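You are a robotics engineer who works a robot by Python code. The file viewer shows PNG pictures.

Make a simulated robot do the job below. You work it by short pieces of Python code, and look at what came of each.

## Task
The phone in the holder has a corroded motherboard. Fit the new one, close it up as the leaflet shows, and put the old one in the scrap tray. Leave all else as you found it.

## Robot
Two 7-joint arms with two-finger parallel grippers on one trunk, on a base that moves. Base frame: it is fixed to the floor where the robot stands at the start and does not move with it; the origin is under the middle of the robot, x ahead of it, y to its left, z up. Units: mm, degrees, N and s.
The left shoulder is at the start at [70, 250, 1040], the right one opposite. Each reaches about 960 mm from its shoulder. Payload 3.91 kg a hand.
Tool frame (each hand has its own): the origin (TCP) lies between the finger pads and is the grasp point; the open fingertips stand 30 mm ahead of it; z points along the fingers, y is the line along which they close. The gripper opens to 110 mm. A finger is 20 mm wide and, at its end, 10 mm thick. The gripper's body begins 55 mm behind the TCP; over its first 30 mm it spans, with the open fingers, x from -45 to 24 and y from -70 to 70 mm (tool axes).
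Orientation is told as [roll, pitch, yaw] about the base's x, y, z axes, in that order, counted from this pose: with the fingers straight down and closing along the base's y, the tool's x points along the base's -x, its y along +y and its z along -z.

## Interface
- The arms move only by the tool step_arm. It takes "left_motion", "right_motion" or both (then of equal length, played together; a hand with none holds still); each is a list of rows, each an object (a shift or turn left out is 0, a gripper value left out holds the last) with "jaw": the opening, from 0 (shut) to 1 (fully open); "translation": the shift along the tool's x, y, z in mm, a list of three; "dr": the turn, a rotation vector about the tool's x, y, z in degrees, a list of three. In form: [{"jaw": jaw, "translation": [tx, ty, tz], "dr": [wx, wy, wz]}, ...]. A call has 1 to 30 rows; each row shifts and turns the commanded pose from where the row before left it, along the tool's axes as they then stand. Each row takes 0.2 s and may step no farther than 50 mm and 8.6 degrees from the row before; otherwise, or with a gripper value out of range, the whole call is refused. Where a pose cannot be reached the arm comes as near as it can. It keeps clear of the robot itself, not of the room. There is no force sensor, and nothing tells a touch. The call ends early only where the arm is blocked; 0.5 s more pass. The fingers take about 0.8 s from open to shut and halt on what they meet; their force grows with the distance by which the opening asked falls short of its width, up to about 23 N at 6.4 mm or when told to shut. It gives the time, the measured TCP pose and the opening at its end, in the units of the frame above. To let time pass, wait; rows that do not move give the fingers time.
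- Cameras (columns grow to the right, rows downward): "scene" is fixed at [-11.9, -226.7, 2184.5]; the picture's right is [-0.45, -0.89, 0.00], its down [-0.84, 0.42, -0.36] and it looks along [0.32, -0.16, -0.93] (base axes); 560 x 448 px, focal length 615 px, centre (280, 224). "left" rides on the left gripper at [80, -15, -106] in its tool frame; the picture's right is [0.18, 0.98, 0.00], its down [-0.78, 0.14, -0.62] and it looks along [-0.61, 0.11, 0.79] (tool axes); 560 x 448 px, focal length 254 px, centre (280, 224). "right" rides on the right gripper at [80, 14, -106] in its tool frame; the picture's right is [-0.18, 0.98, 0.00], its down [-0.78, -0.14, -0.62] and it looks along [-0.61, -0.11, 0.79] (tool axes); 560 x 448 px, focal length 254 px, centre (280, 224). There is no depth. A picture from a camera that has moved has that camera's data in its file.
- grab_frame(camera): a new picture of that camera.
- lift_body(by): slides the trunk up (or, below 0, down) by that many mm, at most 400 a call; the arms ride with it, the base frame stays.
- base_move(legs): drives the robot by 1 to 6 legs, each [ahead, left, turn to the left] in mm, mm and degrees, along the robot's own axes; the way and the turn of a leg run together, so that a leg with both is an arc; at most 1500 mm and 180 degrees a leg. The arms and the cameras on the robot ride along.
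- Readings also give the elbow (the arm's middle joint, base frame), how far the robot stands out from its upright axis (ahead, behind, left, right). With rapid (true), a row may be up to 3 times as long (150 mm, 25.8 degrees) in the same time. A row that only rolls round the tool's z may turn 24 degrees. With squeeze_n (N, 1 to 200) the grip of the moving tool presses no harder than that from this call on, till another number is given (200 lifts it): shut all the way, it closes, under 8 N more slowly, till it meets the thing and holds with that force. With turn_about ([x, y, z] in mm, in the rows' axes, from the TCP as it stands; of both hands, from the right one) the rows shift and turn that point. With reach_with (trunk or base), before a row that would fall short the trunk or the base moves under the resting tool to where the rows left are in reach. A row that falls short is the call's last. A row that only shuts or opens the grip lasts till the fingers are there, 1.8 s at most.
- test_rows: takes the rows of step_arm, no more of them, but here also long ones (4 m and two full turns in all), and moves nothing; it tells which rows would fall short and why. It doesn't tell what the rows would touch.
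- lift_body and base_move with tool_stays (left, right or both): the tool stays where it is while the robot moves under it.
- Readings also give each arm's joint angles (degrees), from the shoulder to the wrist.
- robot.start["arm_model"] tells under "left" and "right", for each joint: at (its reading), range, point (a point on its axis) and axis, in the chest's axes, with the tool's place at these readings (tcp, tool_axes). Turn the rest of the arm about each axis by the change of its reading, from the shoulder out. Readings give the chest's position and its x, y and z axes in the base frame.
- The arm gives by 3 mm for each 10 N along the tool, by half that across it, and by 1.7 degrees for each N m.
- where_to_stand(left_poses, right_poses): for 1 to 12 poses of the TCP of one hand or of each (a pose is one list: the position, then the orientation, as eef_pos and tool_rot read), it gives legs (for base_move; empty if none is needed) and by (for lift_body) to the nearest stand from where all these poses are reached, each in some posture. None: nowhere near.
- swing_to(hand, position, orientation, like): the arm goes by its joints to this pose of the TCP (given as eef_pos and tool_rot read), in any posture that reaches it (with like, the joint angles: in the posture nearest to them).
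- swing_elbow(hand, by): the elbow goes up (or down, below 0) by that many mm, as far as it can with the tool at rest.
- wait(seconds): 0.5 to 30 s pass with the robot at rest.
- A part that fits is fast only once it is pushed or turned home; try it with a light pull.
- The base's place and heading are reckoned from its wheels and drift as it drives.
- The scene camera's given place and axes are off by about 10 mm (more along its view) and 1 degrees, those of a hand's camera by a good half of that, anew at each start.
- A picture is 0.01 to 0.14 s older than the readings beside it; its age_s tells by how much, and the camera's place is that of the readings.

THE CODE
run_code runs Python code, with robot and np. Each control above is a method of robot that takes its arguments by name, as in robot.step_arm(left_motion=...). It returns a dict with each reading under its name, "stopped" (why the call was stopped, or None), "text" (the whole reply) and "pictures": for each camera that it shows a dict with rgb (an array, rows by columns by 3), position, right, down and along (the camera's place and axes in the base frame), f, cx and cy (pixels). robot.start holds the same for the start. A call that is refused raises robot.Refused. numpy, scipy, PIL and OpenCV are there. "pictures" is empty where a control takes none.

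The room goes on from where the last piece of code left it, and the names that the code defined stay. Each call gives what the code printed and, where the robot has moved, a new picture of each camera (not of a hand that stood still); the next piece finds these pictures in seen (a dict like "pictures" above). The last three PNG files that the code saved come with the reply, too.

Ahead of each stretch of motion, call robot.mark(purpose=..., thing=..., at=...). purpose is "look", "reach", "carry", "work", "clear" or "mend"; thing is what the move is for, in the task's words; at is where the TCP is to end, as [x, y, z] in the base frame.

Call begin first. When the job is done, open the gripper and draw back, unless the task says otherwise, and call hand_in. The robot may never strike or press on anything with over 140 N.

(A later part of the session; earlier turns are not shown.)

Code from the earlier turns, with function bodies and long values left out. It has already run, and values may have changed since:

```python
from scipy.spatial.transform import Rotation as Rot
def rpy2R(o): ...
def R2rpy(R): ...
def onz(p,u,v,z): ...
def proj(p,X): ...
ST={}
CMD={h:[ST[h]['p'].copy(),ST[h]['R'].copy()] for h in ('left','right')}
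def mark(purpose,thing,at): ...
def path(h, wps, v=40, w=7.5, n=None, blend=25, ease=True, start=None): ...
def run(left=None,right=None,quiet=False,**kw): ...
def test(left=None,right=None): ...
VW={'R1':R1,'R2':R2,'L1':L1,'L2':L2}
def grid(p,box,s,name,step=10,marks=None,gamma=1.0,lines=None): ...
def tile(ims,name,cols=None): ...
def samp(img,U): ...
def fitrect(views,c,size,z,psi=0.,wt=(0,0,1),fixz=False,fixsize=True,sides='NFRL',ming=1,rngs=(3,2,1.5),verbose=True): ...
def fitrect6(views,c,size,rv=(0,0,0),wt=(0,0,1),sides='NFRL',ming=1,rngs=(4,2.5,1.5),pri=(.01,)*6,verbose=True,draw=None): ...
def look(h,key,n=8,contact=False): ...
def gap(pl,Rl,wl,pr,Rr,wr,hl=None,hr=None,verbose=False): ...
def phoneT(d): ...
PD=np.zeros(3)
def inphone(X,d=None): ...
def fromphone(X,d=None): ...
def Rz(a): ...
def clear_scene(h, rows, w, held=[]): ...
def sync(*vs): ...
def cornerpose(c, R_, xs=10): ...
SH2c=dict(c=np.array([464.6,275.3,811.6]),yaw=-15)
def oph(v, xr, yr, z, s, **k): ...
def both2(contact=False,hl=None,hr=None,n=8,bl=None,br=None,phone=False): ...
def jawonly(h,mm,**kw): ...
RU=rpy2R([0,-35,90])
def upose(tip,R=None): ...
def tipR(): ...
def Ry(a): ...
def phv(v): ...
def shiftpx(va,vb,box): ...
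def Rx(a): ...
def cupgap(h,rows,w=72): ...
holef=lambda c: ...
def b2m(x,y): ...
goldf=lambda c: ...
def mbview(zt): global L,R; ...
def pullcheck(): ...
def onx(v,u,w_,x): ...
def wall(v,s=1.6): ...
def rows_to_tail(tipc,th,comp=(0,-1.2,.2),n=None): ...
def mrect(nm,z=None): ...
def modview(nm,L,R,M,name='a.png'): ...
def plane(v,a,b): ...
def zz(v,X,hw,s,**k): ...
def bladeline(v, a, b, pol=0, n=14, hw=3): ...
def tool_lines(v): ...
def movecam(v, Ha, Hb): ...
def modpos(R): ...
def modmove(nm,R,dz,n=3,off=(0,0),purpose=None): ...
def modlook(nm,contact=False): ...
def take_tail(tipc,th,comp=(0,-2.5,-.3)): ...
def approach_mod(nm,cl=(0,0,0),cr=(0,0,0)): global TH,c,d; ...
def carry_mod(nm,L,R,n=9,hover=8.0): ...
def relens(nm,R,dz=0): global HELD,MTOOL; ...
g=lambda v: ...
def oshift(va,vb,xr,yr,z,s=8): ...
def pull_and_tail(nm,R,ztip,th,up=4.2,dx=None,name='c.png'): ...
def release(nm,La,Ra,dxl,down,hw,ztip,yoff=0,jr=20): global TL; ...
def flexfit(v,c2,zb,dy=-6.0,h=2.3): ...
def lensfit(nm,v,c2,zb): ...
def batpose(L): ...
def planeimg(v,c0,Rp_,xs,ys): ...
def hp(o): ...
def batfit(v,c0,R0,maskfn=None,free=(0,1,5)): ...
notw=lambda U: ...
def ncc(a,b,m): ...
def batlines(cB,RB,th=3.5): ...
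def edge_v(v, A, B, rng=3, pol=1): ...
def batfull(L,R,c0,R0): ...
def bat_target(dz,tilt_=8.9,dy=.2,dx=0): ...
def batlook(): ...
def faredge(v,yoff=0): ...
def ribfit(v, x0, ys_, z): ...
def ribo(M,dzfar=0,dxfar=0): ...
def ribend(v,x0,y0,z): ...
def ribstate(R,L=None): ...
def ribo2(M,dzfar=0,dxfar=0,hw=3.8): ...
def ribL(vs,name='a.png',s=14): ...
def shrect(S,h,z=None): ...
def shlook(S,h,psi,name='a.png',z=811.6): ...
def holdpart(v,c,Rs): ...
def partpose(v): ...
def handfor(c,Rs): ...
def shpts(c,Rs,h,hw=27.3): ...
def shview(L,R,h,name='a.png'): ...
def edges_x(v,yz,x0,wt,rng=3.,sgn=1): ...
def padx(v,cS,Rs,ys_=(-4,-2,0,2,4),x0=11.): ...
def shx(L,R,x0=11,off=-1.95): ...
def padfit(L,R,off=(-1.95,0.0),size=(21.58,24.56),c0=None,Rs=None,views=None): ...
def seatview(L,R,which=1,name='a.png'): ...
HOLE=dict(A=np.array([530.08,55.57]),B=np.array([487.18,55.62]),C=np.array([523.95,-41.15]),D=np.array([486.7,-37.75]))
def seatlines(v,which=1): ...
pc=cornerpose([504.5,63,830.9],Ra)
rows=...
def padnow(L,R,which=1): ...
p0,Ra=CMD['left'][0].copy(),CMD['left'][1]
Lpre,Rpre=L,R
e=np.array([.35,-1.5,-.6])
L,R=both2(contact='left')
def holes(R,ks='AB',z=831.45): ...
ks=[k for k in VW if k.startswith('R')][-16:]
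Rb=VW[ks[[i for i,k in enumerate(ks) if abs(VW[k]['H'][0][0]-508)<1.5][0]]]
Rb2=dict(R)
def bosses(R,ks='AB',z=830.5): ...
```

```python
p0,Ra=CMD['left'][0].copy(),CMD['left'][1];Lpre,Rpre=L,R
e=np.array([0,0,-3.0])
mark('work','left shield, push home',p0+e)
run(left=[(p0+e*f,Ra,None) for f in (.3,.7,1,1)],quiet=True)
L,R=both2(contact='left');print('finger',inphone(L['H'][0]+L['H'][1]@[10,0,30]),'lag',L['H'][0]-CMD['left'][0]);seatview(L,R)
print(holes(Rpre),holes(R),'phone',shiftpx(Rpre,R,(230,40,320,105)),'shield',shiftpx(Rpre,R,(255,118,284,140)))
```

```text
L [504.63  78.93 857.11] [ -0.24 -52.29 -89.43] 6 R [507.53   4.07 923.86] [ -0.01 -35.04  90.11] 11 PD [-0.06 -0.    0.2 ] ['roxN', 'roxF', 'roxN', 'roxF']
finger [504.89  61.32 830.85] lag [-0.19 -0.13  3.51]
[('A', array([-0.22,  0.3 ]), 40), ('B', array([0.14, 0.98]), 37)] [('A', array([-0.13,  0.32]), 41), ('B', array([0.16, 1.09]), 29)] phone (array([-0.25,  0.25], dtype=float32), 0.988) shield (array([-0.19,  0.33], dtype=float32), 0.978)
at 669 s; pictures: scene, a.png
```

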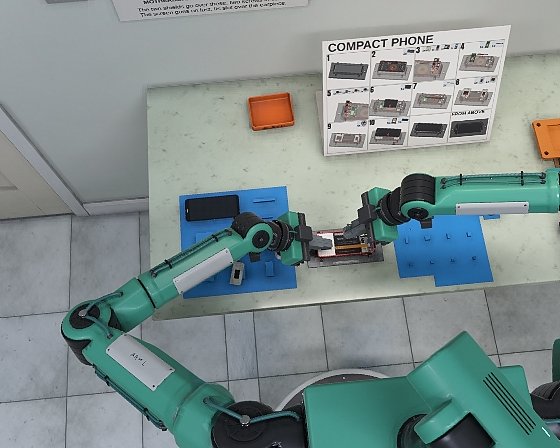

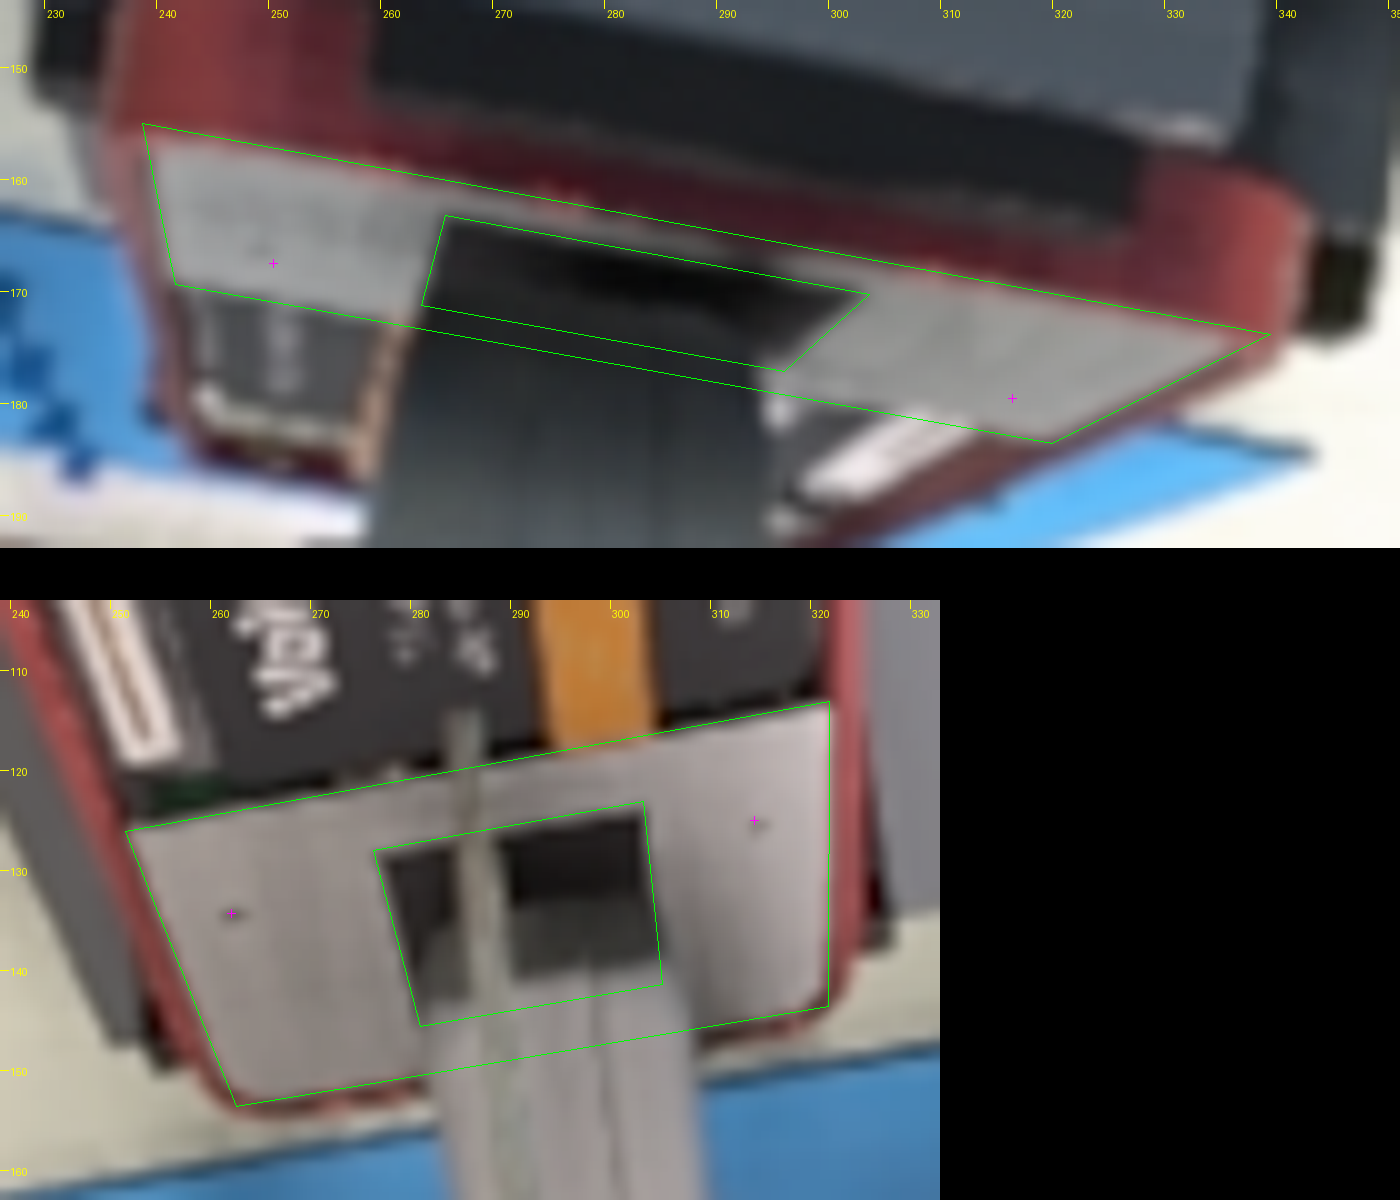

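```python
p0,Ra=CMD['left'][0].copy(),CMD['left'][1];Lpre,Rpre=L,R
up=p0+[0,0,5.5];q=p0+[1.5,-15.3,0]
rows=[(p0+[0,0,3],Ra,None),(up+[0,-2,0],Ra,None),(q+[0,3,5.8],Ra,None),(q+[0,0,5],Ra,None),(q+[0,0,3.5],Ra,None),(q+[0,0,2.7],Ra,None)]
mark('work','left shield, try whether it is fast',rows[-1][0])
run(left=rows,quiet=True)
L,R=both2(contact='left');print('finger',inphone(L['H'][0]+L['H'][1]@[10,0,30]),'lag',L['H'][0]-CMD['left'][0]);seatview(L,R)
print(holes(R),'phone',shiftpx(Rpre,R,(230,40,320,105)))
```

```text
L [506.28  63.21 857.61] [ -0.38 -52.06 -89.31] 7 R [507.76   4.35 923.93] [ -0.02 -35.06  90.16] 12 PD [-0.08 -0.    0.22] ['roxN', 'roxF', 'roxN', 'roxF']
finger [506.47  45.71 831.28] lag [-0.03 -0.54  1.31]
[('A', array([-0.2 ,  0.68]), 37), ('B', array([1.09, 1.87]), 36)] phone (array([ 0.28, -0.46], dtype=float32), 0.981)
at 670 s; pictures: scene, left, a.png
```

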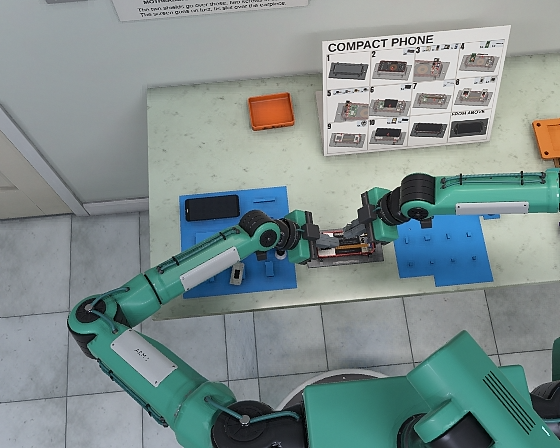

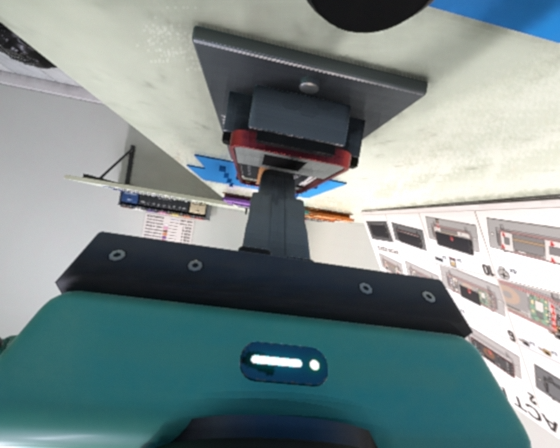

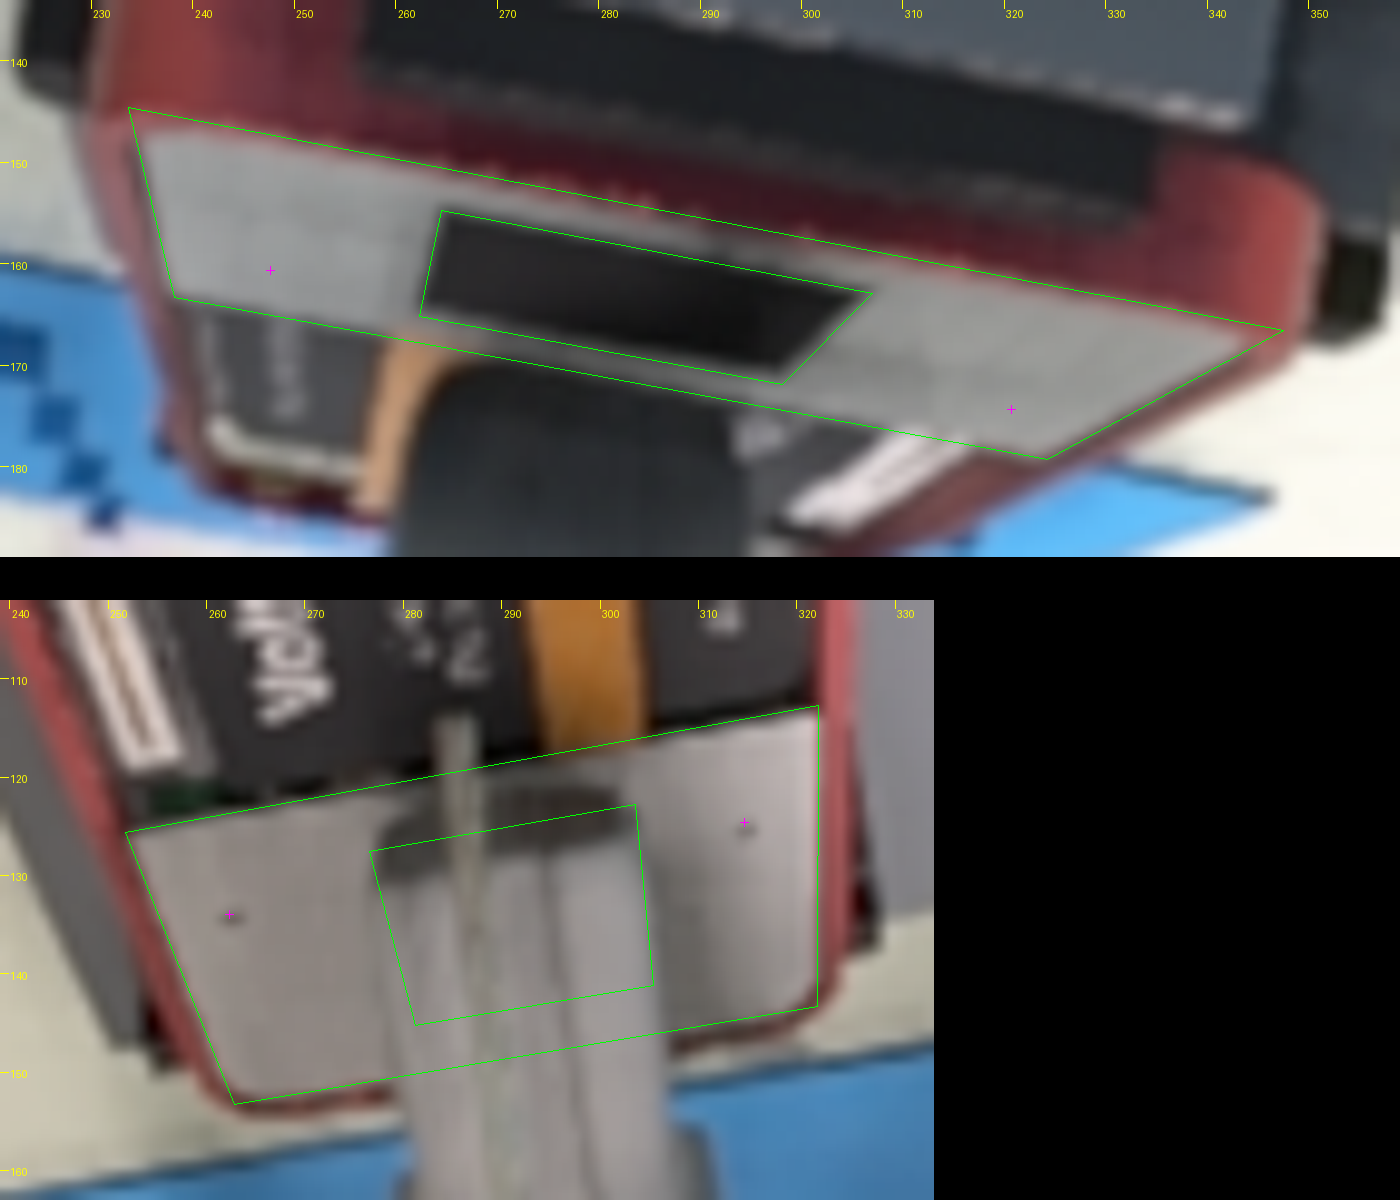

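```python
CMD['left'][0]=CMD['left'][0]+0
p0,Ra=CMD['left'][0].copy(),CMD['left'][1]
x=fitrect([VW['L173'],VW['L166']] if False else [v for k,v in VW.items() if k in ('L347','L348','L349')],SH2c['c'][:2],(54.6,26.4),811.6,psi=-15,wt=(1,0,-.6),fixz=True,ming=3)
SH2c=dict(c=np.array([x[0],x[1],811.6]),yaw=x[3])
RS2=rpy2R([0,-50,-90+x[3]]);G2=SH2c['c']+Rz(x[3])@[0,13.2-5,0]+[0,0,-2.0];ph=cornerpose(G2+[0,0,8],RS2)
l2=[(p0+[0,0,3],Ra,0)]+path('left',[(p0+[0,6,26],Ra,20),(ph+[14,-70,32],rpy2R([0,-50,-100]),66),(ph+[2,-8,14],RS2,66),(ph,RS2,66)],v=36,blend=16,start=(p0+[0,0,3],Ra))
pw=upose([508.5,-50,856]);r2=path('right',[(pw,RU)],v=16)
print(len(l2),[round(gap(a[0],a[1],a[2],*r2[min(i,len(r2)-1)][:2],5)) for i,a in enumerate(l2)],clear_scene('left',l2,66),cupgap('left',l2))
print(test(left=l2))
```

```text
rect [463.85 275.55 811.6  -13.8   54.6   26.4 ] rms 0.18 NFRLNFRLNFRL
10 [52, 55, 84, 127, 171, 209, 241, 272, 302, 315] [(-1, 31), (14, 46), (21, 53), (99, 52), (99, 51), (99, 49), (99, 47), (99, 39), (99, 28), (99, 16)] [18.6, 31.7, 58.0, 53.4, 31.6, 20.5, 33.1, 51.1, 73.4, 82.5]
every row is in reach
None
at 670 s; pictures: scene
```

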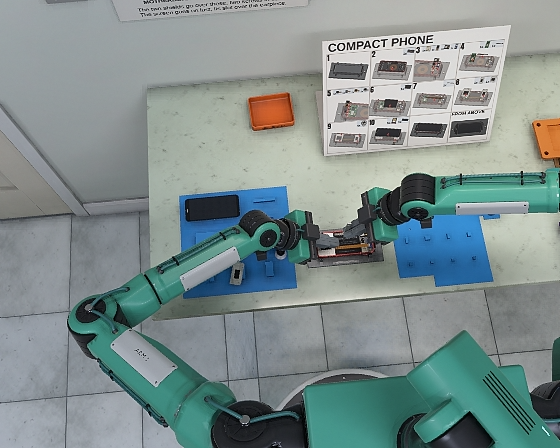

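```python
mark('reach','right shield',ph)
run(left=l2,right=r2,quiet=True)
L,R=shlook(SH2c,26.4,0)
x=fitrect([L],SH2c['c'][:2],(54.6,26.4),811.6,psi=SH2c['yaw'],wt=(1,0,-.6),fixz=True,ming=3)
fc=[L['H'][0]+L['H'][1]@[10,s_*ST['left']['w']/2,30] for s_ in (1,-1)]
grid(L,(190,100,370,210),7.5,'a.png',gamma=.8,lines=[proj(L,shrect(SH2c,26.4))],marks=[proj(L,q) for q in fc])
oph(R,(474,544),(-52,90),831.45,10,name='b.png',gamma=.8,marks=[HOLE[k] for k in 'ABCD'])
```

```text
L [469.8  300.14 844.38] [   0.4   -50.07 -103.92] 18 R [508.42 -69.26 933.5 ] [  0.01 -35.04  90.13] 11 PD [0.08 0.14 0.14] ['roxN', 'roxF', 'riyR']
lag [ 0.04  0.55 -0.16] 65.7
[array([497.94, 276.26, 817.61]), array([434.09, 291.72, 817.31])] [466.02 283.99 817.46]
rect [464.84 276.04 811.6  -13.18  54.6   26.4 ] rms 0.18 NFRL
at 673 s; pictures: scene, right, left, a.png, b.png
```

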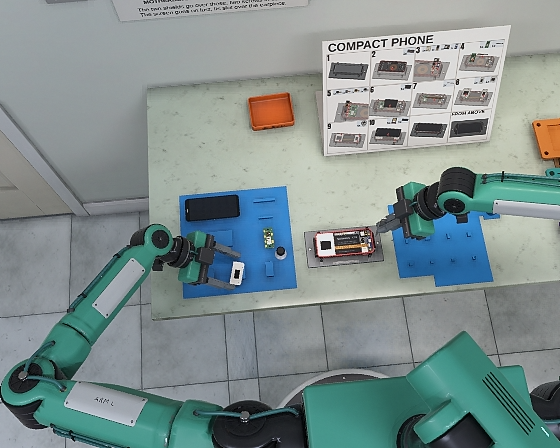

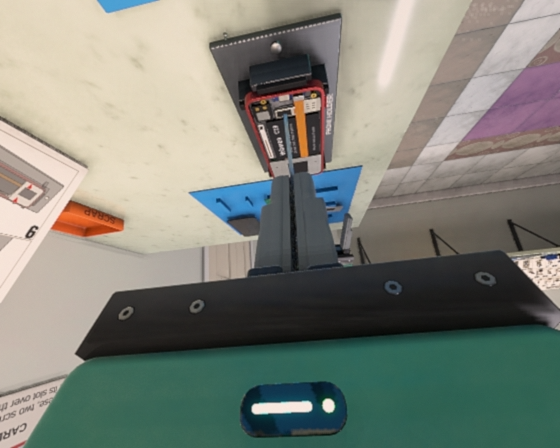

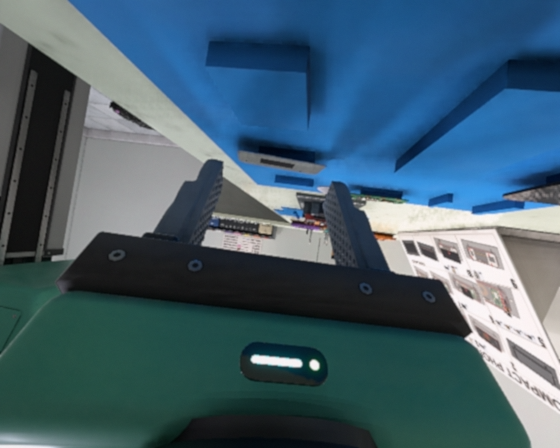

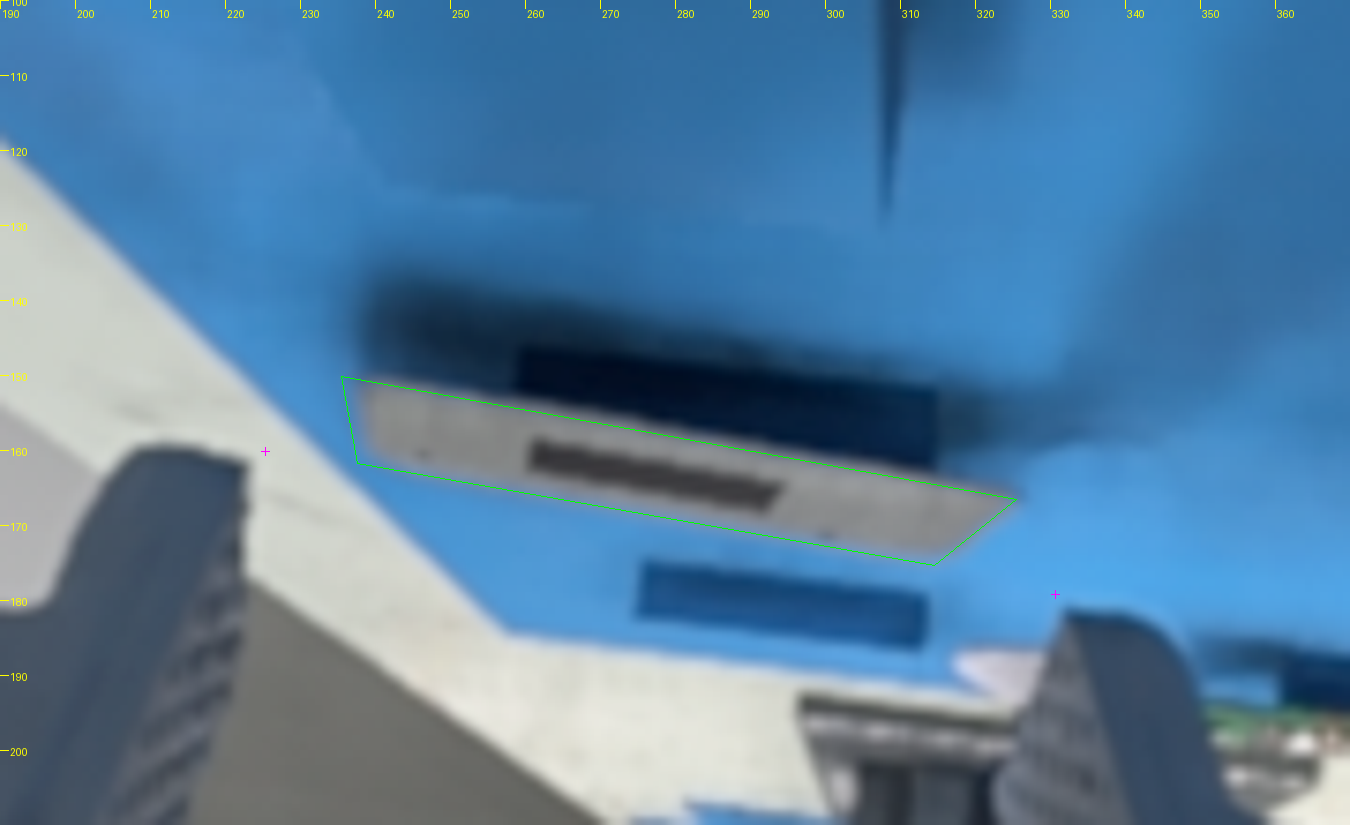

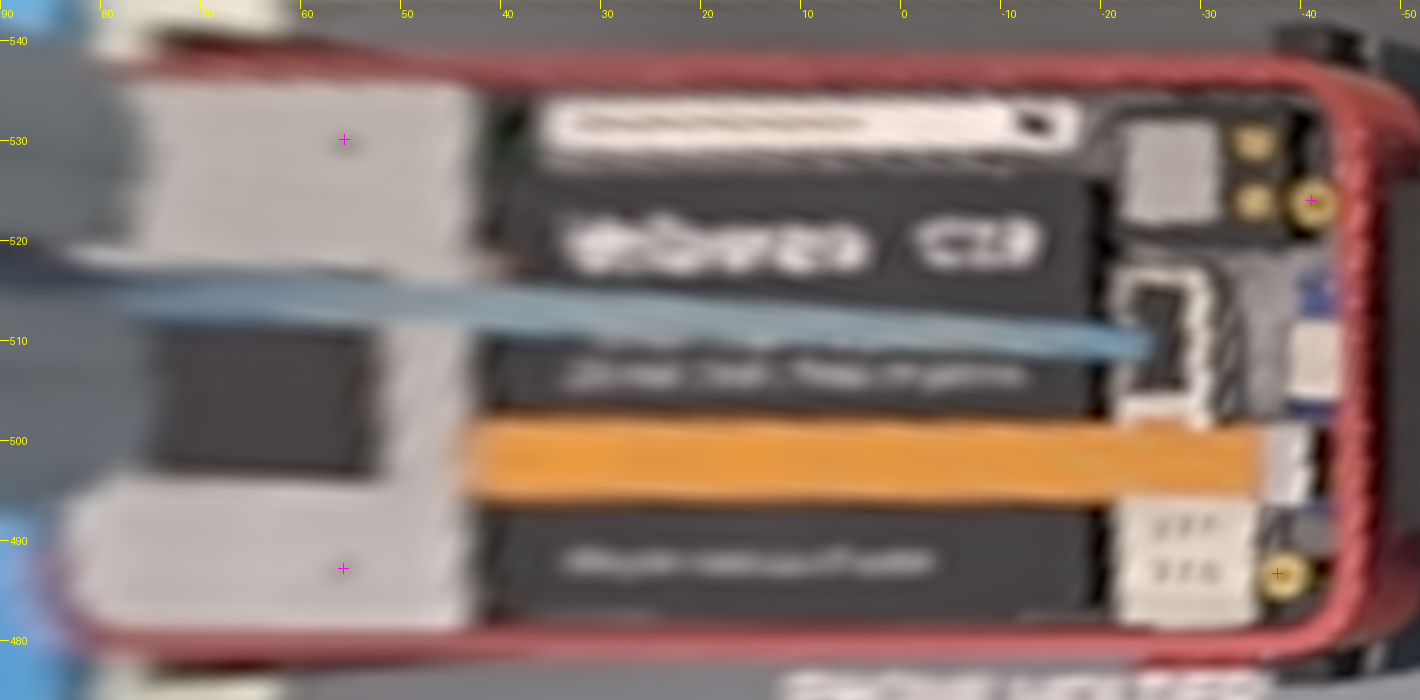

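```python
sync(L,R);RFAR0=R
SH2c=dict(c=np.array([464.75,275.7,811.6]),yaw=-13.5)
RS2=rpy2R([-.2,-50,-103.3]);G2=SH2c['c']+Rz(-13.5)@[0,13.2-4.8,0]+[0,0,-2.0];pg=cornerpose(G2,RS2)
rows=[(p_,R_,60) for p_,R_,_ in path('left',[(pg,RS2)],n=3)]
mark('reach','right shield',pg)
run(left=rows,quiet=True)
L,R=shlook(SH2c,26.4,0);print(G2)
x=fitrect([L],SH2c['c'][:2],(54.6,26.4),811.6,psi=SH2c['yaw'],wt=(1,0,-.6),fixz=True,ming=3)
```

```text
L [471.95 299.19 836.7 ] [   0.27  -50.13 -103.85] 16 R [508.51 -69.33 933.55] [  0.   -35.05  90.13] 11 PD [0.09 0.13 0.13] ['roxN', 'roxF', 'riyR']
lag [ 1.33 -0.76  0.16] 59.8
[array([497.17, 275.98, 809.89]), array([439.06, 290.08, 809.7 ])] [468.11 283.03 809.79]
[466.71 283.87 809.6 ]
rect [464.75 276.72 811.6  -14.02  54.6   26.4 ] rms 0.18 FRL
at 674 s; pictures: scene, left, a.png
```

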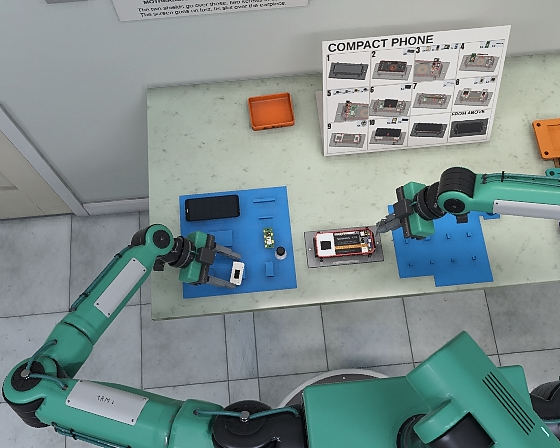

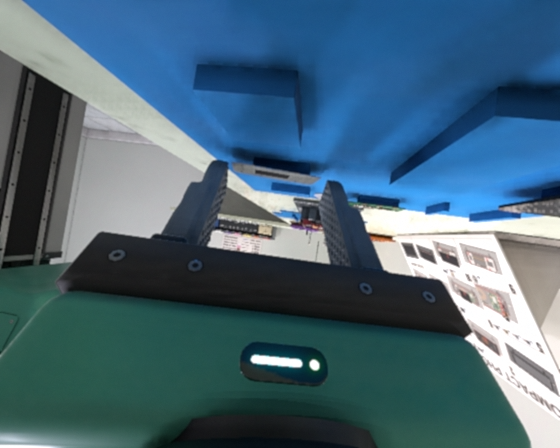

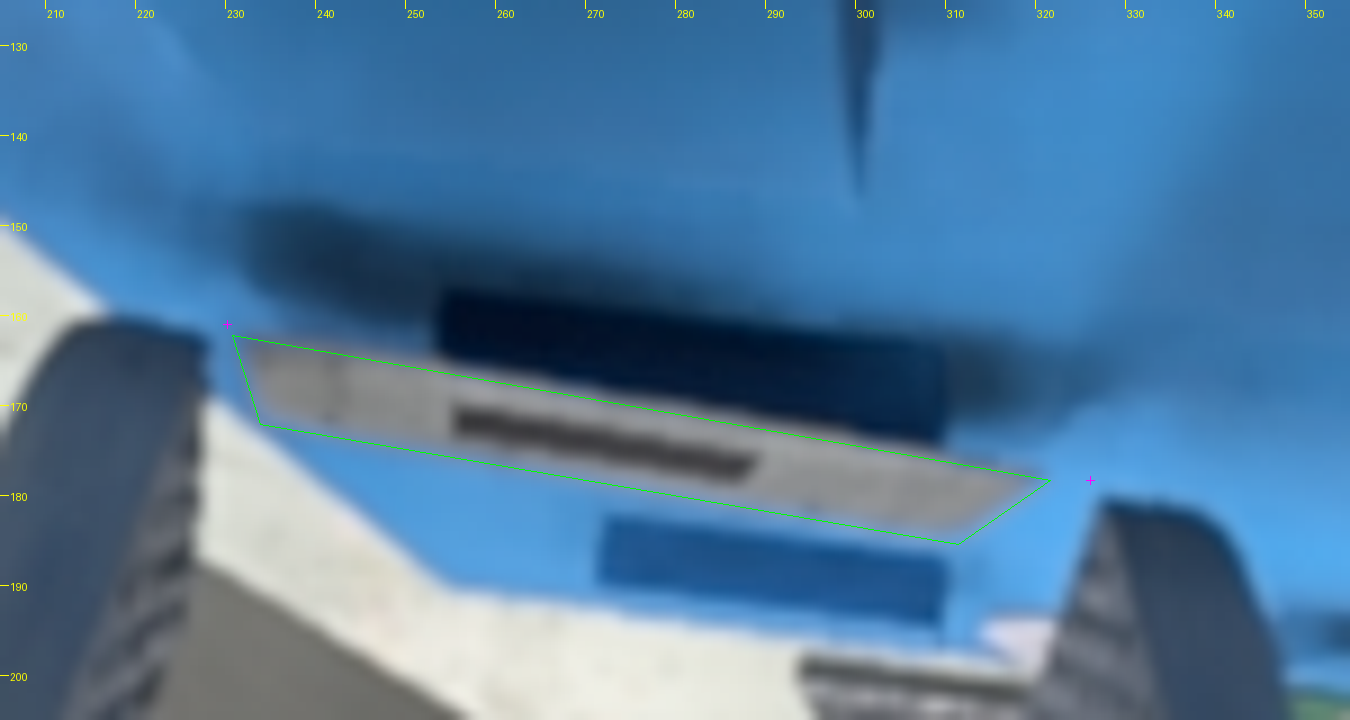

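```python
sync(L)
p0=CMD['left'][0].copy();q=p0+[-1.2,.6,-.2]
run(left=[(p0+[-.9,.4,-.1],RS2,60),(q,RS2,58),(q,RS2,57)],quiet=True)
jawonly('left',46)
L,R=shlook(SH2c,26.4,0)
x=fitrect([L],SH2c['c'][:2],(54.6,26.4),811.6,psi=SH2c['yaw'],wt=(1,0,-.6),fixz=True,ming=3)
```

```text
left jaw 46 w 53.3 dt 0.9
L [470.3  299.89 836.69] [  -0.07  -49.79 -103.55] 16 R [508.45 -69.36 933.52] [ -0.02 -35.04  90.15] 10 PD [0.08 0.14 0.13] ['roxN', 'roxF', 'riyR']
lag [-0.45  0.1   0.19] 53.3
[array([492.31, 277.63, 809.67]), array([440.51, 290.17, 809.71])] [466.41 283.9  809.69]
rect [464.54 273.91 811.6   -6.67  54.6   26.4 ] rms 0.16 RL
at 676 s; pictures: scene, left, a.png
```

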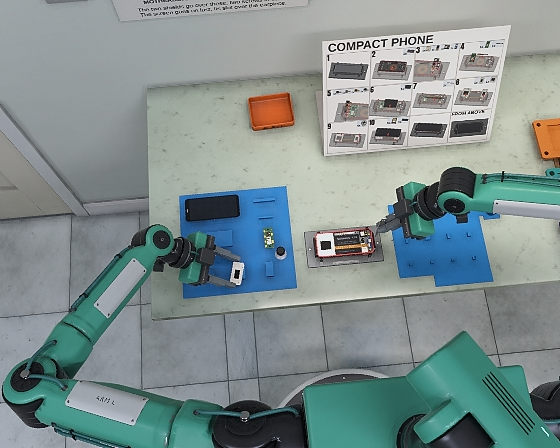

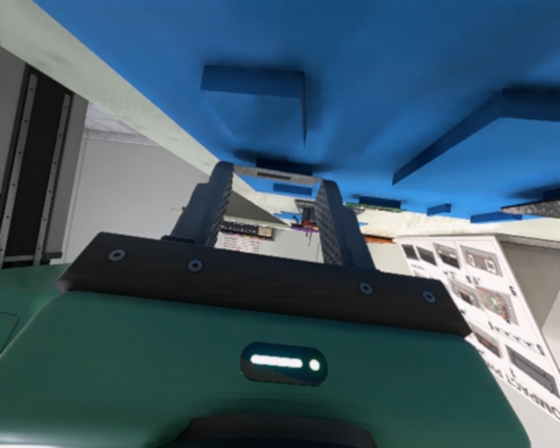

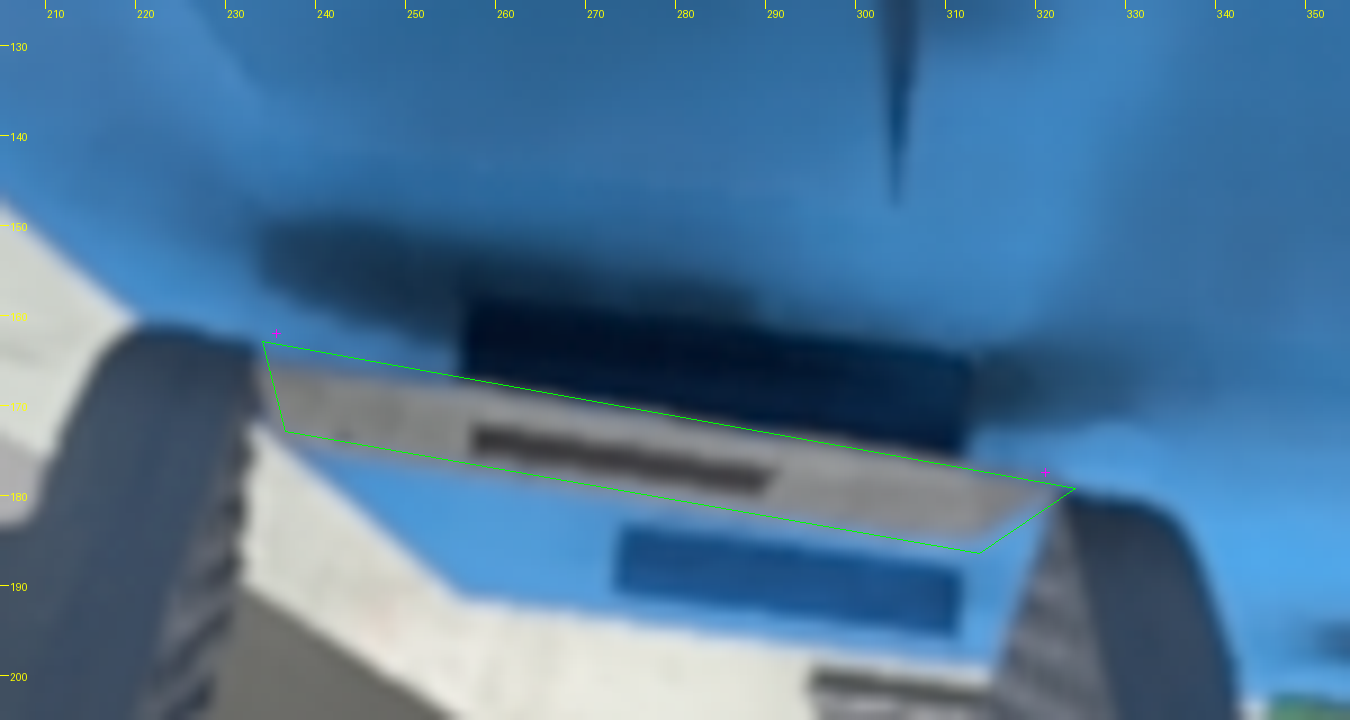

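```python
L2=look('left','tmp');print(shiftpx(L,L2,(245,166,315,184)))
x=fitrect6([L],SH2c['c'],(54.6,26.4),(0,1,-13.5),wt=(1,0,-.6),ming=3,rngs=(3,2,1.5),pri=(.01,.5,.01,.3,.01,1),draw='a.png')
```

```text
(array([-0.01, -0.  ], dtype=float32), 1.0)
rect [464.82 275.7  812.02  -0.     1.56 -13.5 ] rms 0.05 RL
at 676 s; pictures: a.png
```

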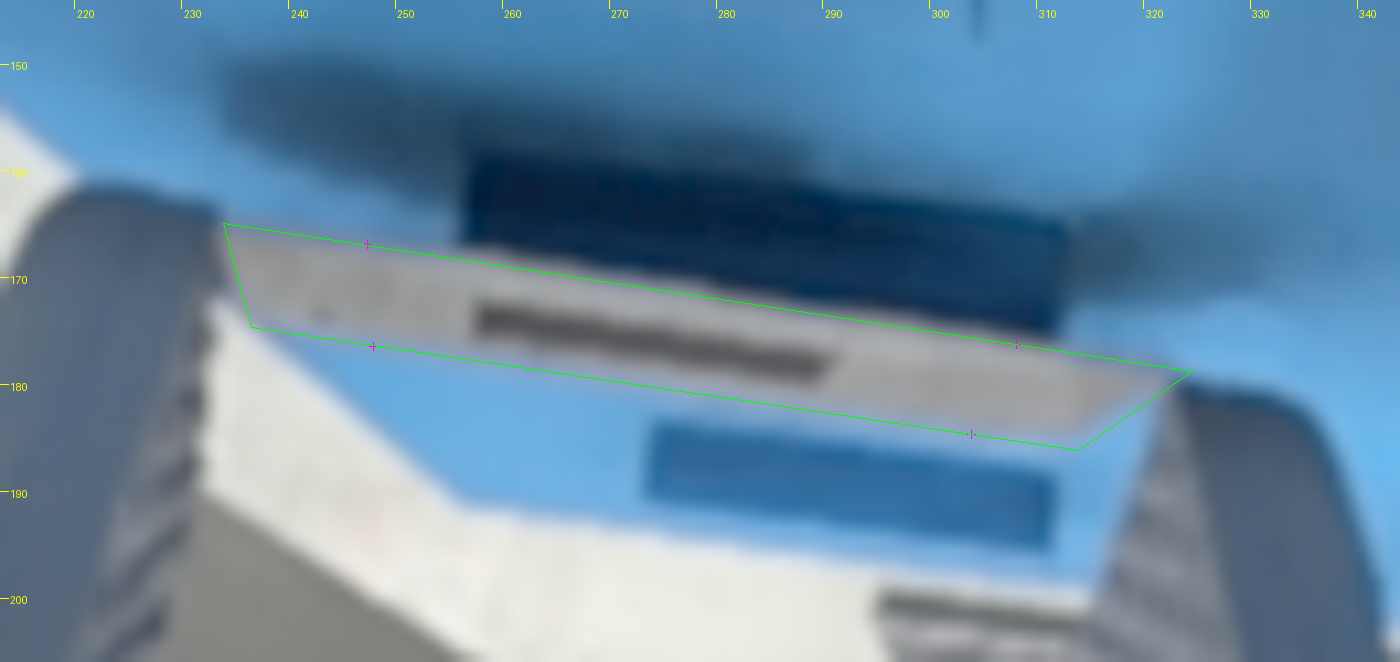

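```python
sync(L)
p0=CMD['left'][0].copy();q=p0+[.2,0,-1.4]
mark('mend','right shield, grip it deeper',q)
run(left=[(p0,RS2,58),(p0,RS2,58),(p0+[.1,0,-.8],RS2,58),(q,RS2,58),(q,RS2,57)],quiet=True)
jawonly('left',46)
L,R=shlook(SH2c,26.4,0)
x=fitrect6([L],SH2c['c'],(54.6,26.4),(0,0,-13.5),wt=(1,0,-.6),ming=3,rngs=(3,2,1.5),pri=(.01,.5,.01,.3,.01,1))
```

```text
left jaw 46 w 53.7 dt 1.5
L [469.44 300.26 834.58] [  -0.4   -50.05 -103.29] 18 R [508.47 -69.35 933.5 ] [ -0.02 -35.04  90.15] 10 PD [0.08 0.14 0.13] ['roxN', 'roxF', 'riyR']
lag [-1.06  0.38 -0.71] 53.7
[array([491.52, 277.87, 807.53]), array([439.33, 290.49, 807.77])] [465.42 284.18 807.65]
rect [475.76 275.72 812.92  -0.82  -1.39 -13.5 ] rms 0.14 RL
at 679 s; pictures: scene, a.png
```

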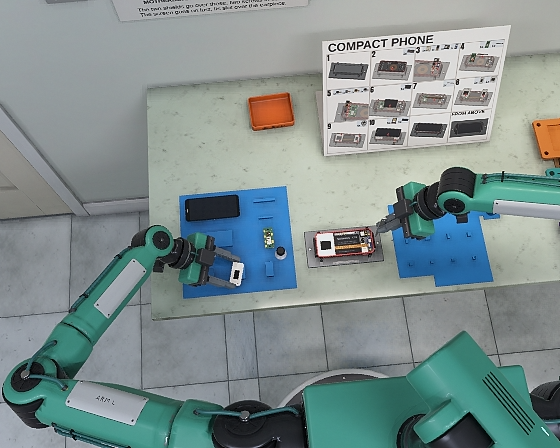

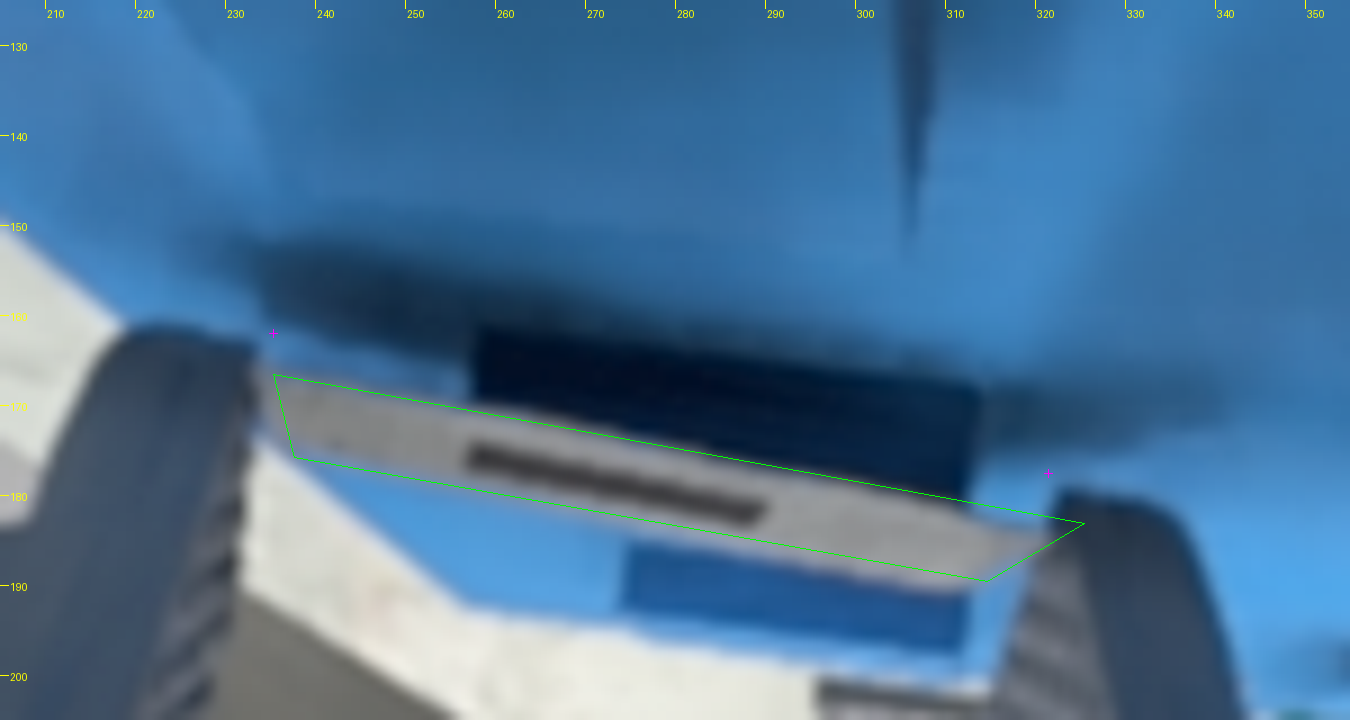

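```python
sync(L);HELD=L
Rs0=Rz(-13.4)@Ry(-1.4)
SHT=holdpart(L,[463.55,275.9,811.75],Rs0)
Q,q_=phoneT(PD)
Rs=Q@Rx(14.5);edge=fromphone(np.array([508.55,-42.3,831.8]));cS=edge-Rs@[0,-13.2,0]
pt,Rt=handfor(cS,Rs);print(pt,R2rpy(Rt),'corners',[pt+Rt@[10,s_*27,30] for s_ in (1,-1)])
p0,Ra=CMD['left']
ph=pt+[0,1,6]
rows=path('left',[(p0+[0,0,22],Ra),(p0+[8,-40,44],Rz(3)@Ra),(ph+[-8,90,16],Rz(-3)@Rx(-3)@Rt),(ph+[0,8,10],Rt),(ph,Rt)],v=32,w=6.5,blend=16)
print(len(rows),[round(gap(a[0],a[1],54,*CMD['right'],2)) for a in rows],cupgap('left',rows,54),clear_scene('left',rows,54))
print([(a[0]+a[1]@SHT[0]).round().tolist() for a in rows],tipR());print(test(left=rows))
```

```text
[509.34 -10.83 863.48] [ -2.03 -35.53 -88.46] corners [array([535.52, -19.97, 832.49]), array([481.54, -20.31, 834.04])]
12 [315, 292, 263, 234, 205, 176, 148, 120, 94, 72, 51, 39] [83.5, 68.7, 50.9, 30.0, 21.3, 29.8, 52.7, 76.9, 66.5, 62.9, 64.6, 62.4] [(99, 21), (99, 40), (99, 50), (99, 51), (99, 51), (99, 52), (33, 52), (21, 53), (20, 52), (17, 49), (13, 45), (5, 37)]
[[464.0, 274.0, 826.0], [469.0, 254.0, 846.0], [474.0, 226.0, 855.0], [479.0, 195.0, 856.0], [484.0, 165.0, 857.0], [488.0, 135.0, 857.0], [493.0, 104.0, 857.0], [498.0, 74.0, 858.0], [502.0, 44.0, 857.0], [505.0, 13.0, 854.0], [508.0, -16.0, 849.0], [509.0, -28.0, 841.0]] [508.48 -50.23 855.22]
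every row is in reach
None
at 679 s; pictures: scene
```

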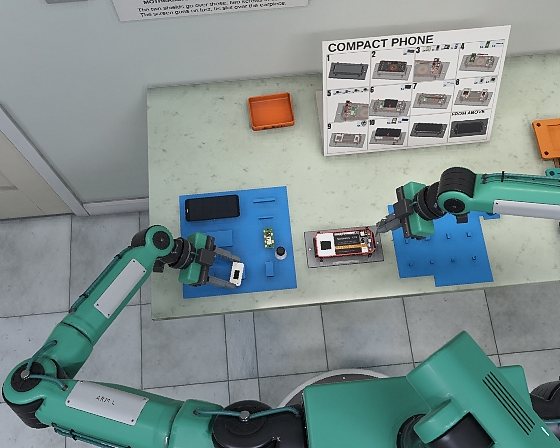

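```python
mark('carry','right shield',ph)
run(left=rows,quiet=True)
L,R=both2();shview(L,R,26.4);print(shiftpx(HELD,L,(245,170,315,188)))
def pad2fit(L,R):
    c0,Rs=partpose(L)
    x=fitrect6([L,R],c0+Rs@[-2.05,-.35,0],(21.55,11.48),Rot.from_matrix(Rs).as_rotvec(degrees=True),wt=(-1,-1,-1),ming=5,rngs=(2.5,1.5,1.5),pri=(.01,.01,.01,.1,.1,.1))
    Rs=Rot.from_rotvec(x[3:],degrees=True).as_matrix();cS=x[:3]-Rs@[-2.05,-.35,0]
    print('centre',inphone(cS),'model',inphone(c0),'far edge',inphone(cS+Rs@[0,-13.2,0]));return cS,Rs
cS,Rs=pad2fit(L,R)
```

```text
L [509.77  -9.43 870.15] [ -1.77 -35.33 -88.49] 6 R [508.42 -70.42 933.36] [ -0.04 -35.07  90.16] 9 PD [0.13 0.15 0.09] ['roxN', 'roxF', 'roxF', 'riyR']
w 53.7 lag [0.43 0.4  0.68] corners in phone [[481.86, -40.87, 838.26], [536.46, -40.72, 838.46], [536.37, -15.18, 845.16], [481.77, -15.34, 844.97]] finger [508.9  -18.78 839.91]
(array([ 0.81, -0.12], dtype=float32), 0.882)
rect [506.82 -28.96 841.55  14.47  -0.1    0.15] rms 0.06 RLNFRL
centre [508.66 -28.76 841.64] model [509.12 -28.03 841.71] far edge [508.67 -41.54 838.35]
at 682 s; pictures: scene, left, a.png
```

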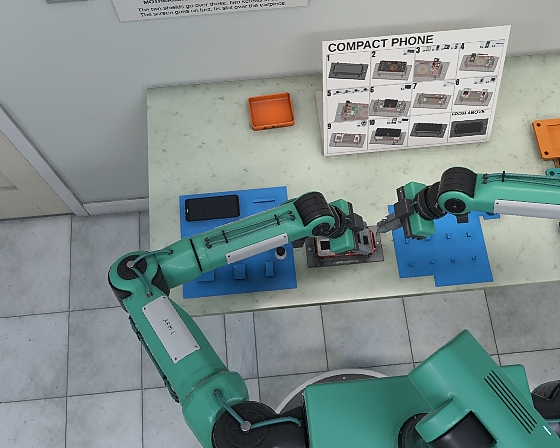

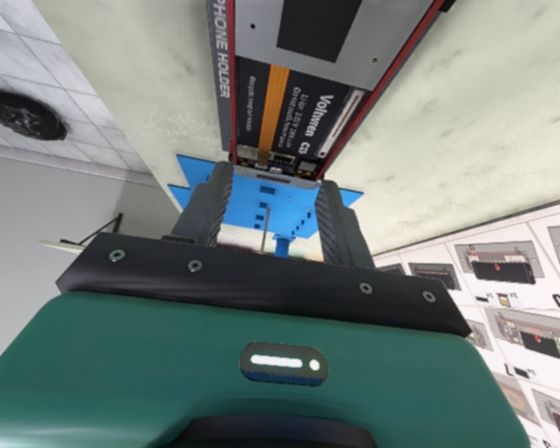

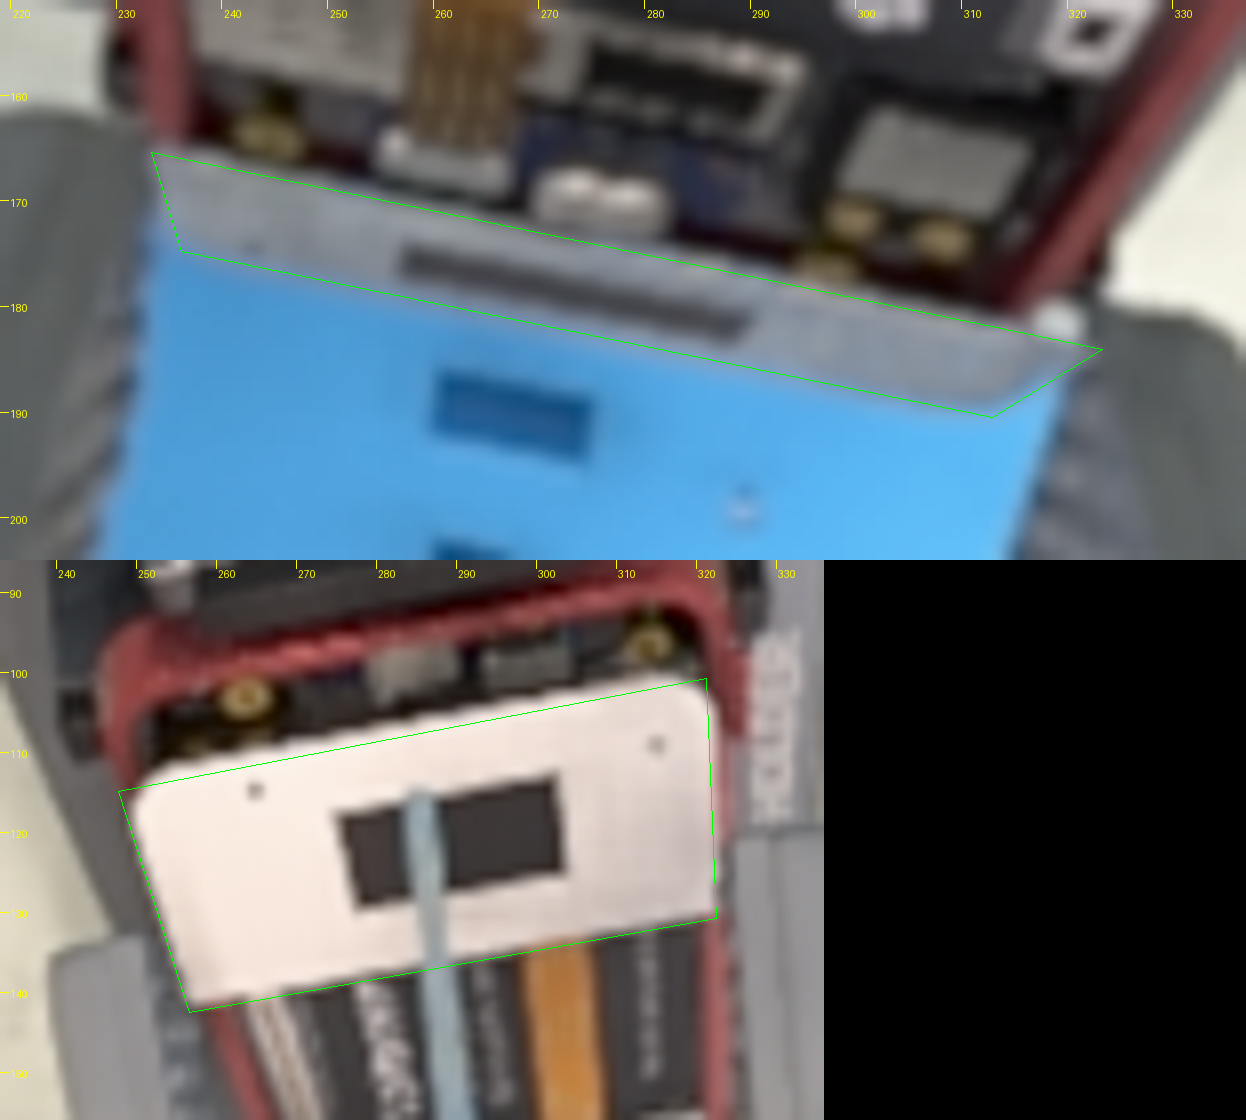

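```python
SHT=holdpart(L,cS,Rs);Lh=L
sync(L);p0,Ra=CMD['left'][0].copy(),CMD['left'][1]
e=np.array([-.1,-.9,-6.0])
mark('carry','right shield',p0+e)
run(left=[(p0+e*[.6,.6,.3],Ra,None),(p0+e*[1,1,.65],Ra,None),(p0+e*[1,1,.9],Ra,None),(p0+e,Ra,None)],quiet=True)
L,R=both2(contact='left');shview(L,R,26.4);print(shiftpx(Lh,L,(250,172,300,186)));cS,Rs=pad2fit(L,R)
tile([grid(Lh,(240,14,266,40),22,None,step=5,gamma=.8),grid(Lh,(361,46,387,72),22,None,step=5,gamma=.8)],'b.png')
```

```text
L [509.9  -10.22 864.37] [ -1.61 -35.4  -88.44] 5 R [508.34 -70.28 933.56] [ -0.03 -35.06  90.14] 9 PD [0.11 0.11 0.14] ['roxN', 'roxF', 'royR', 'roxF', 'riyR']
w 53.7 lag [0.23 0.11 0.22] corners in phone [[481.62, -42.4, 832.48], [536.22, -42.27, 832.72], [536.13, -16.7, 839.29], [481.53, -16.83, 839.05]] finger [509.1  -19.57 834.14]
(array([-0.11,  0.22], dtype=float32), 0.903)
rect [506.99 -29.63 835.8   15.29  -0.31  -0.05] rms 0.11 RLNFRL
centre [508.82 -29.41 835.9 ] model [508.88 -29.55 835.89] far edge [508.78 -42.14 832.42]
at 683 s; pictures: scene, left, a.png, b.png
```

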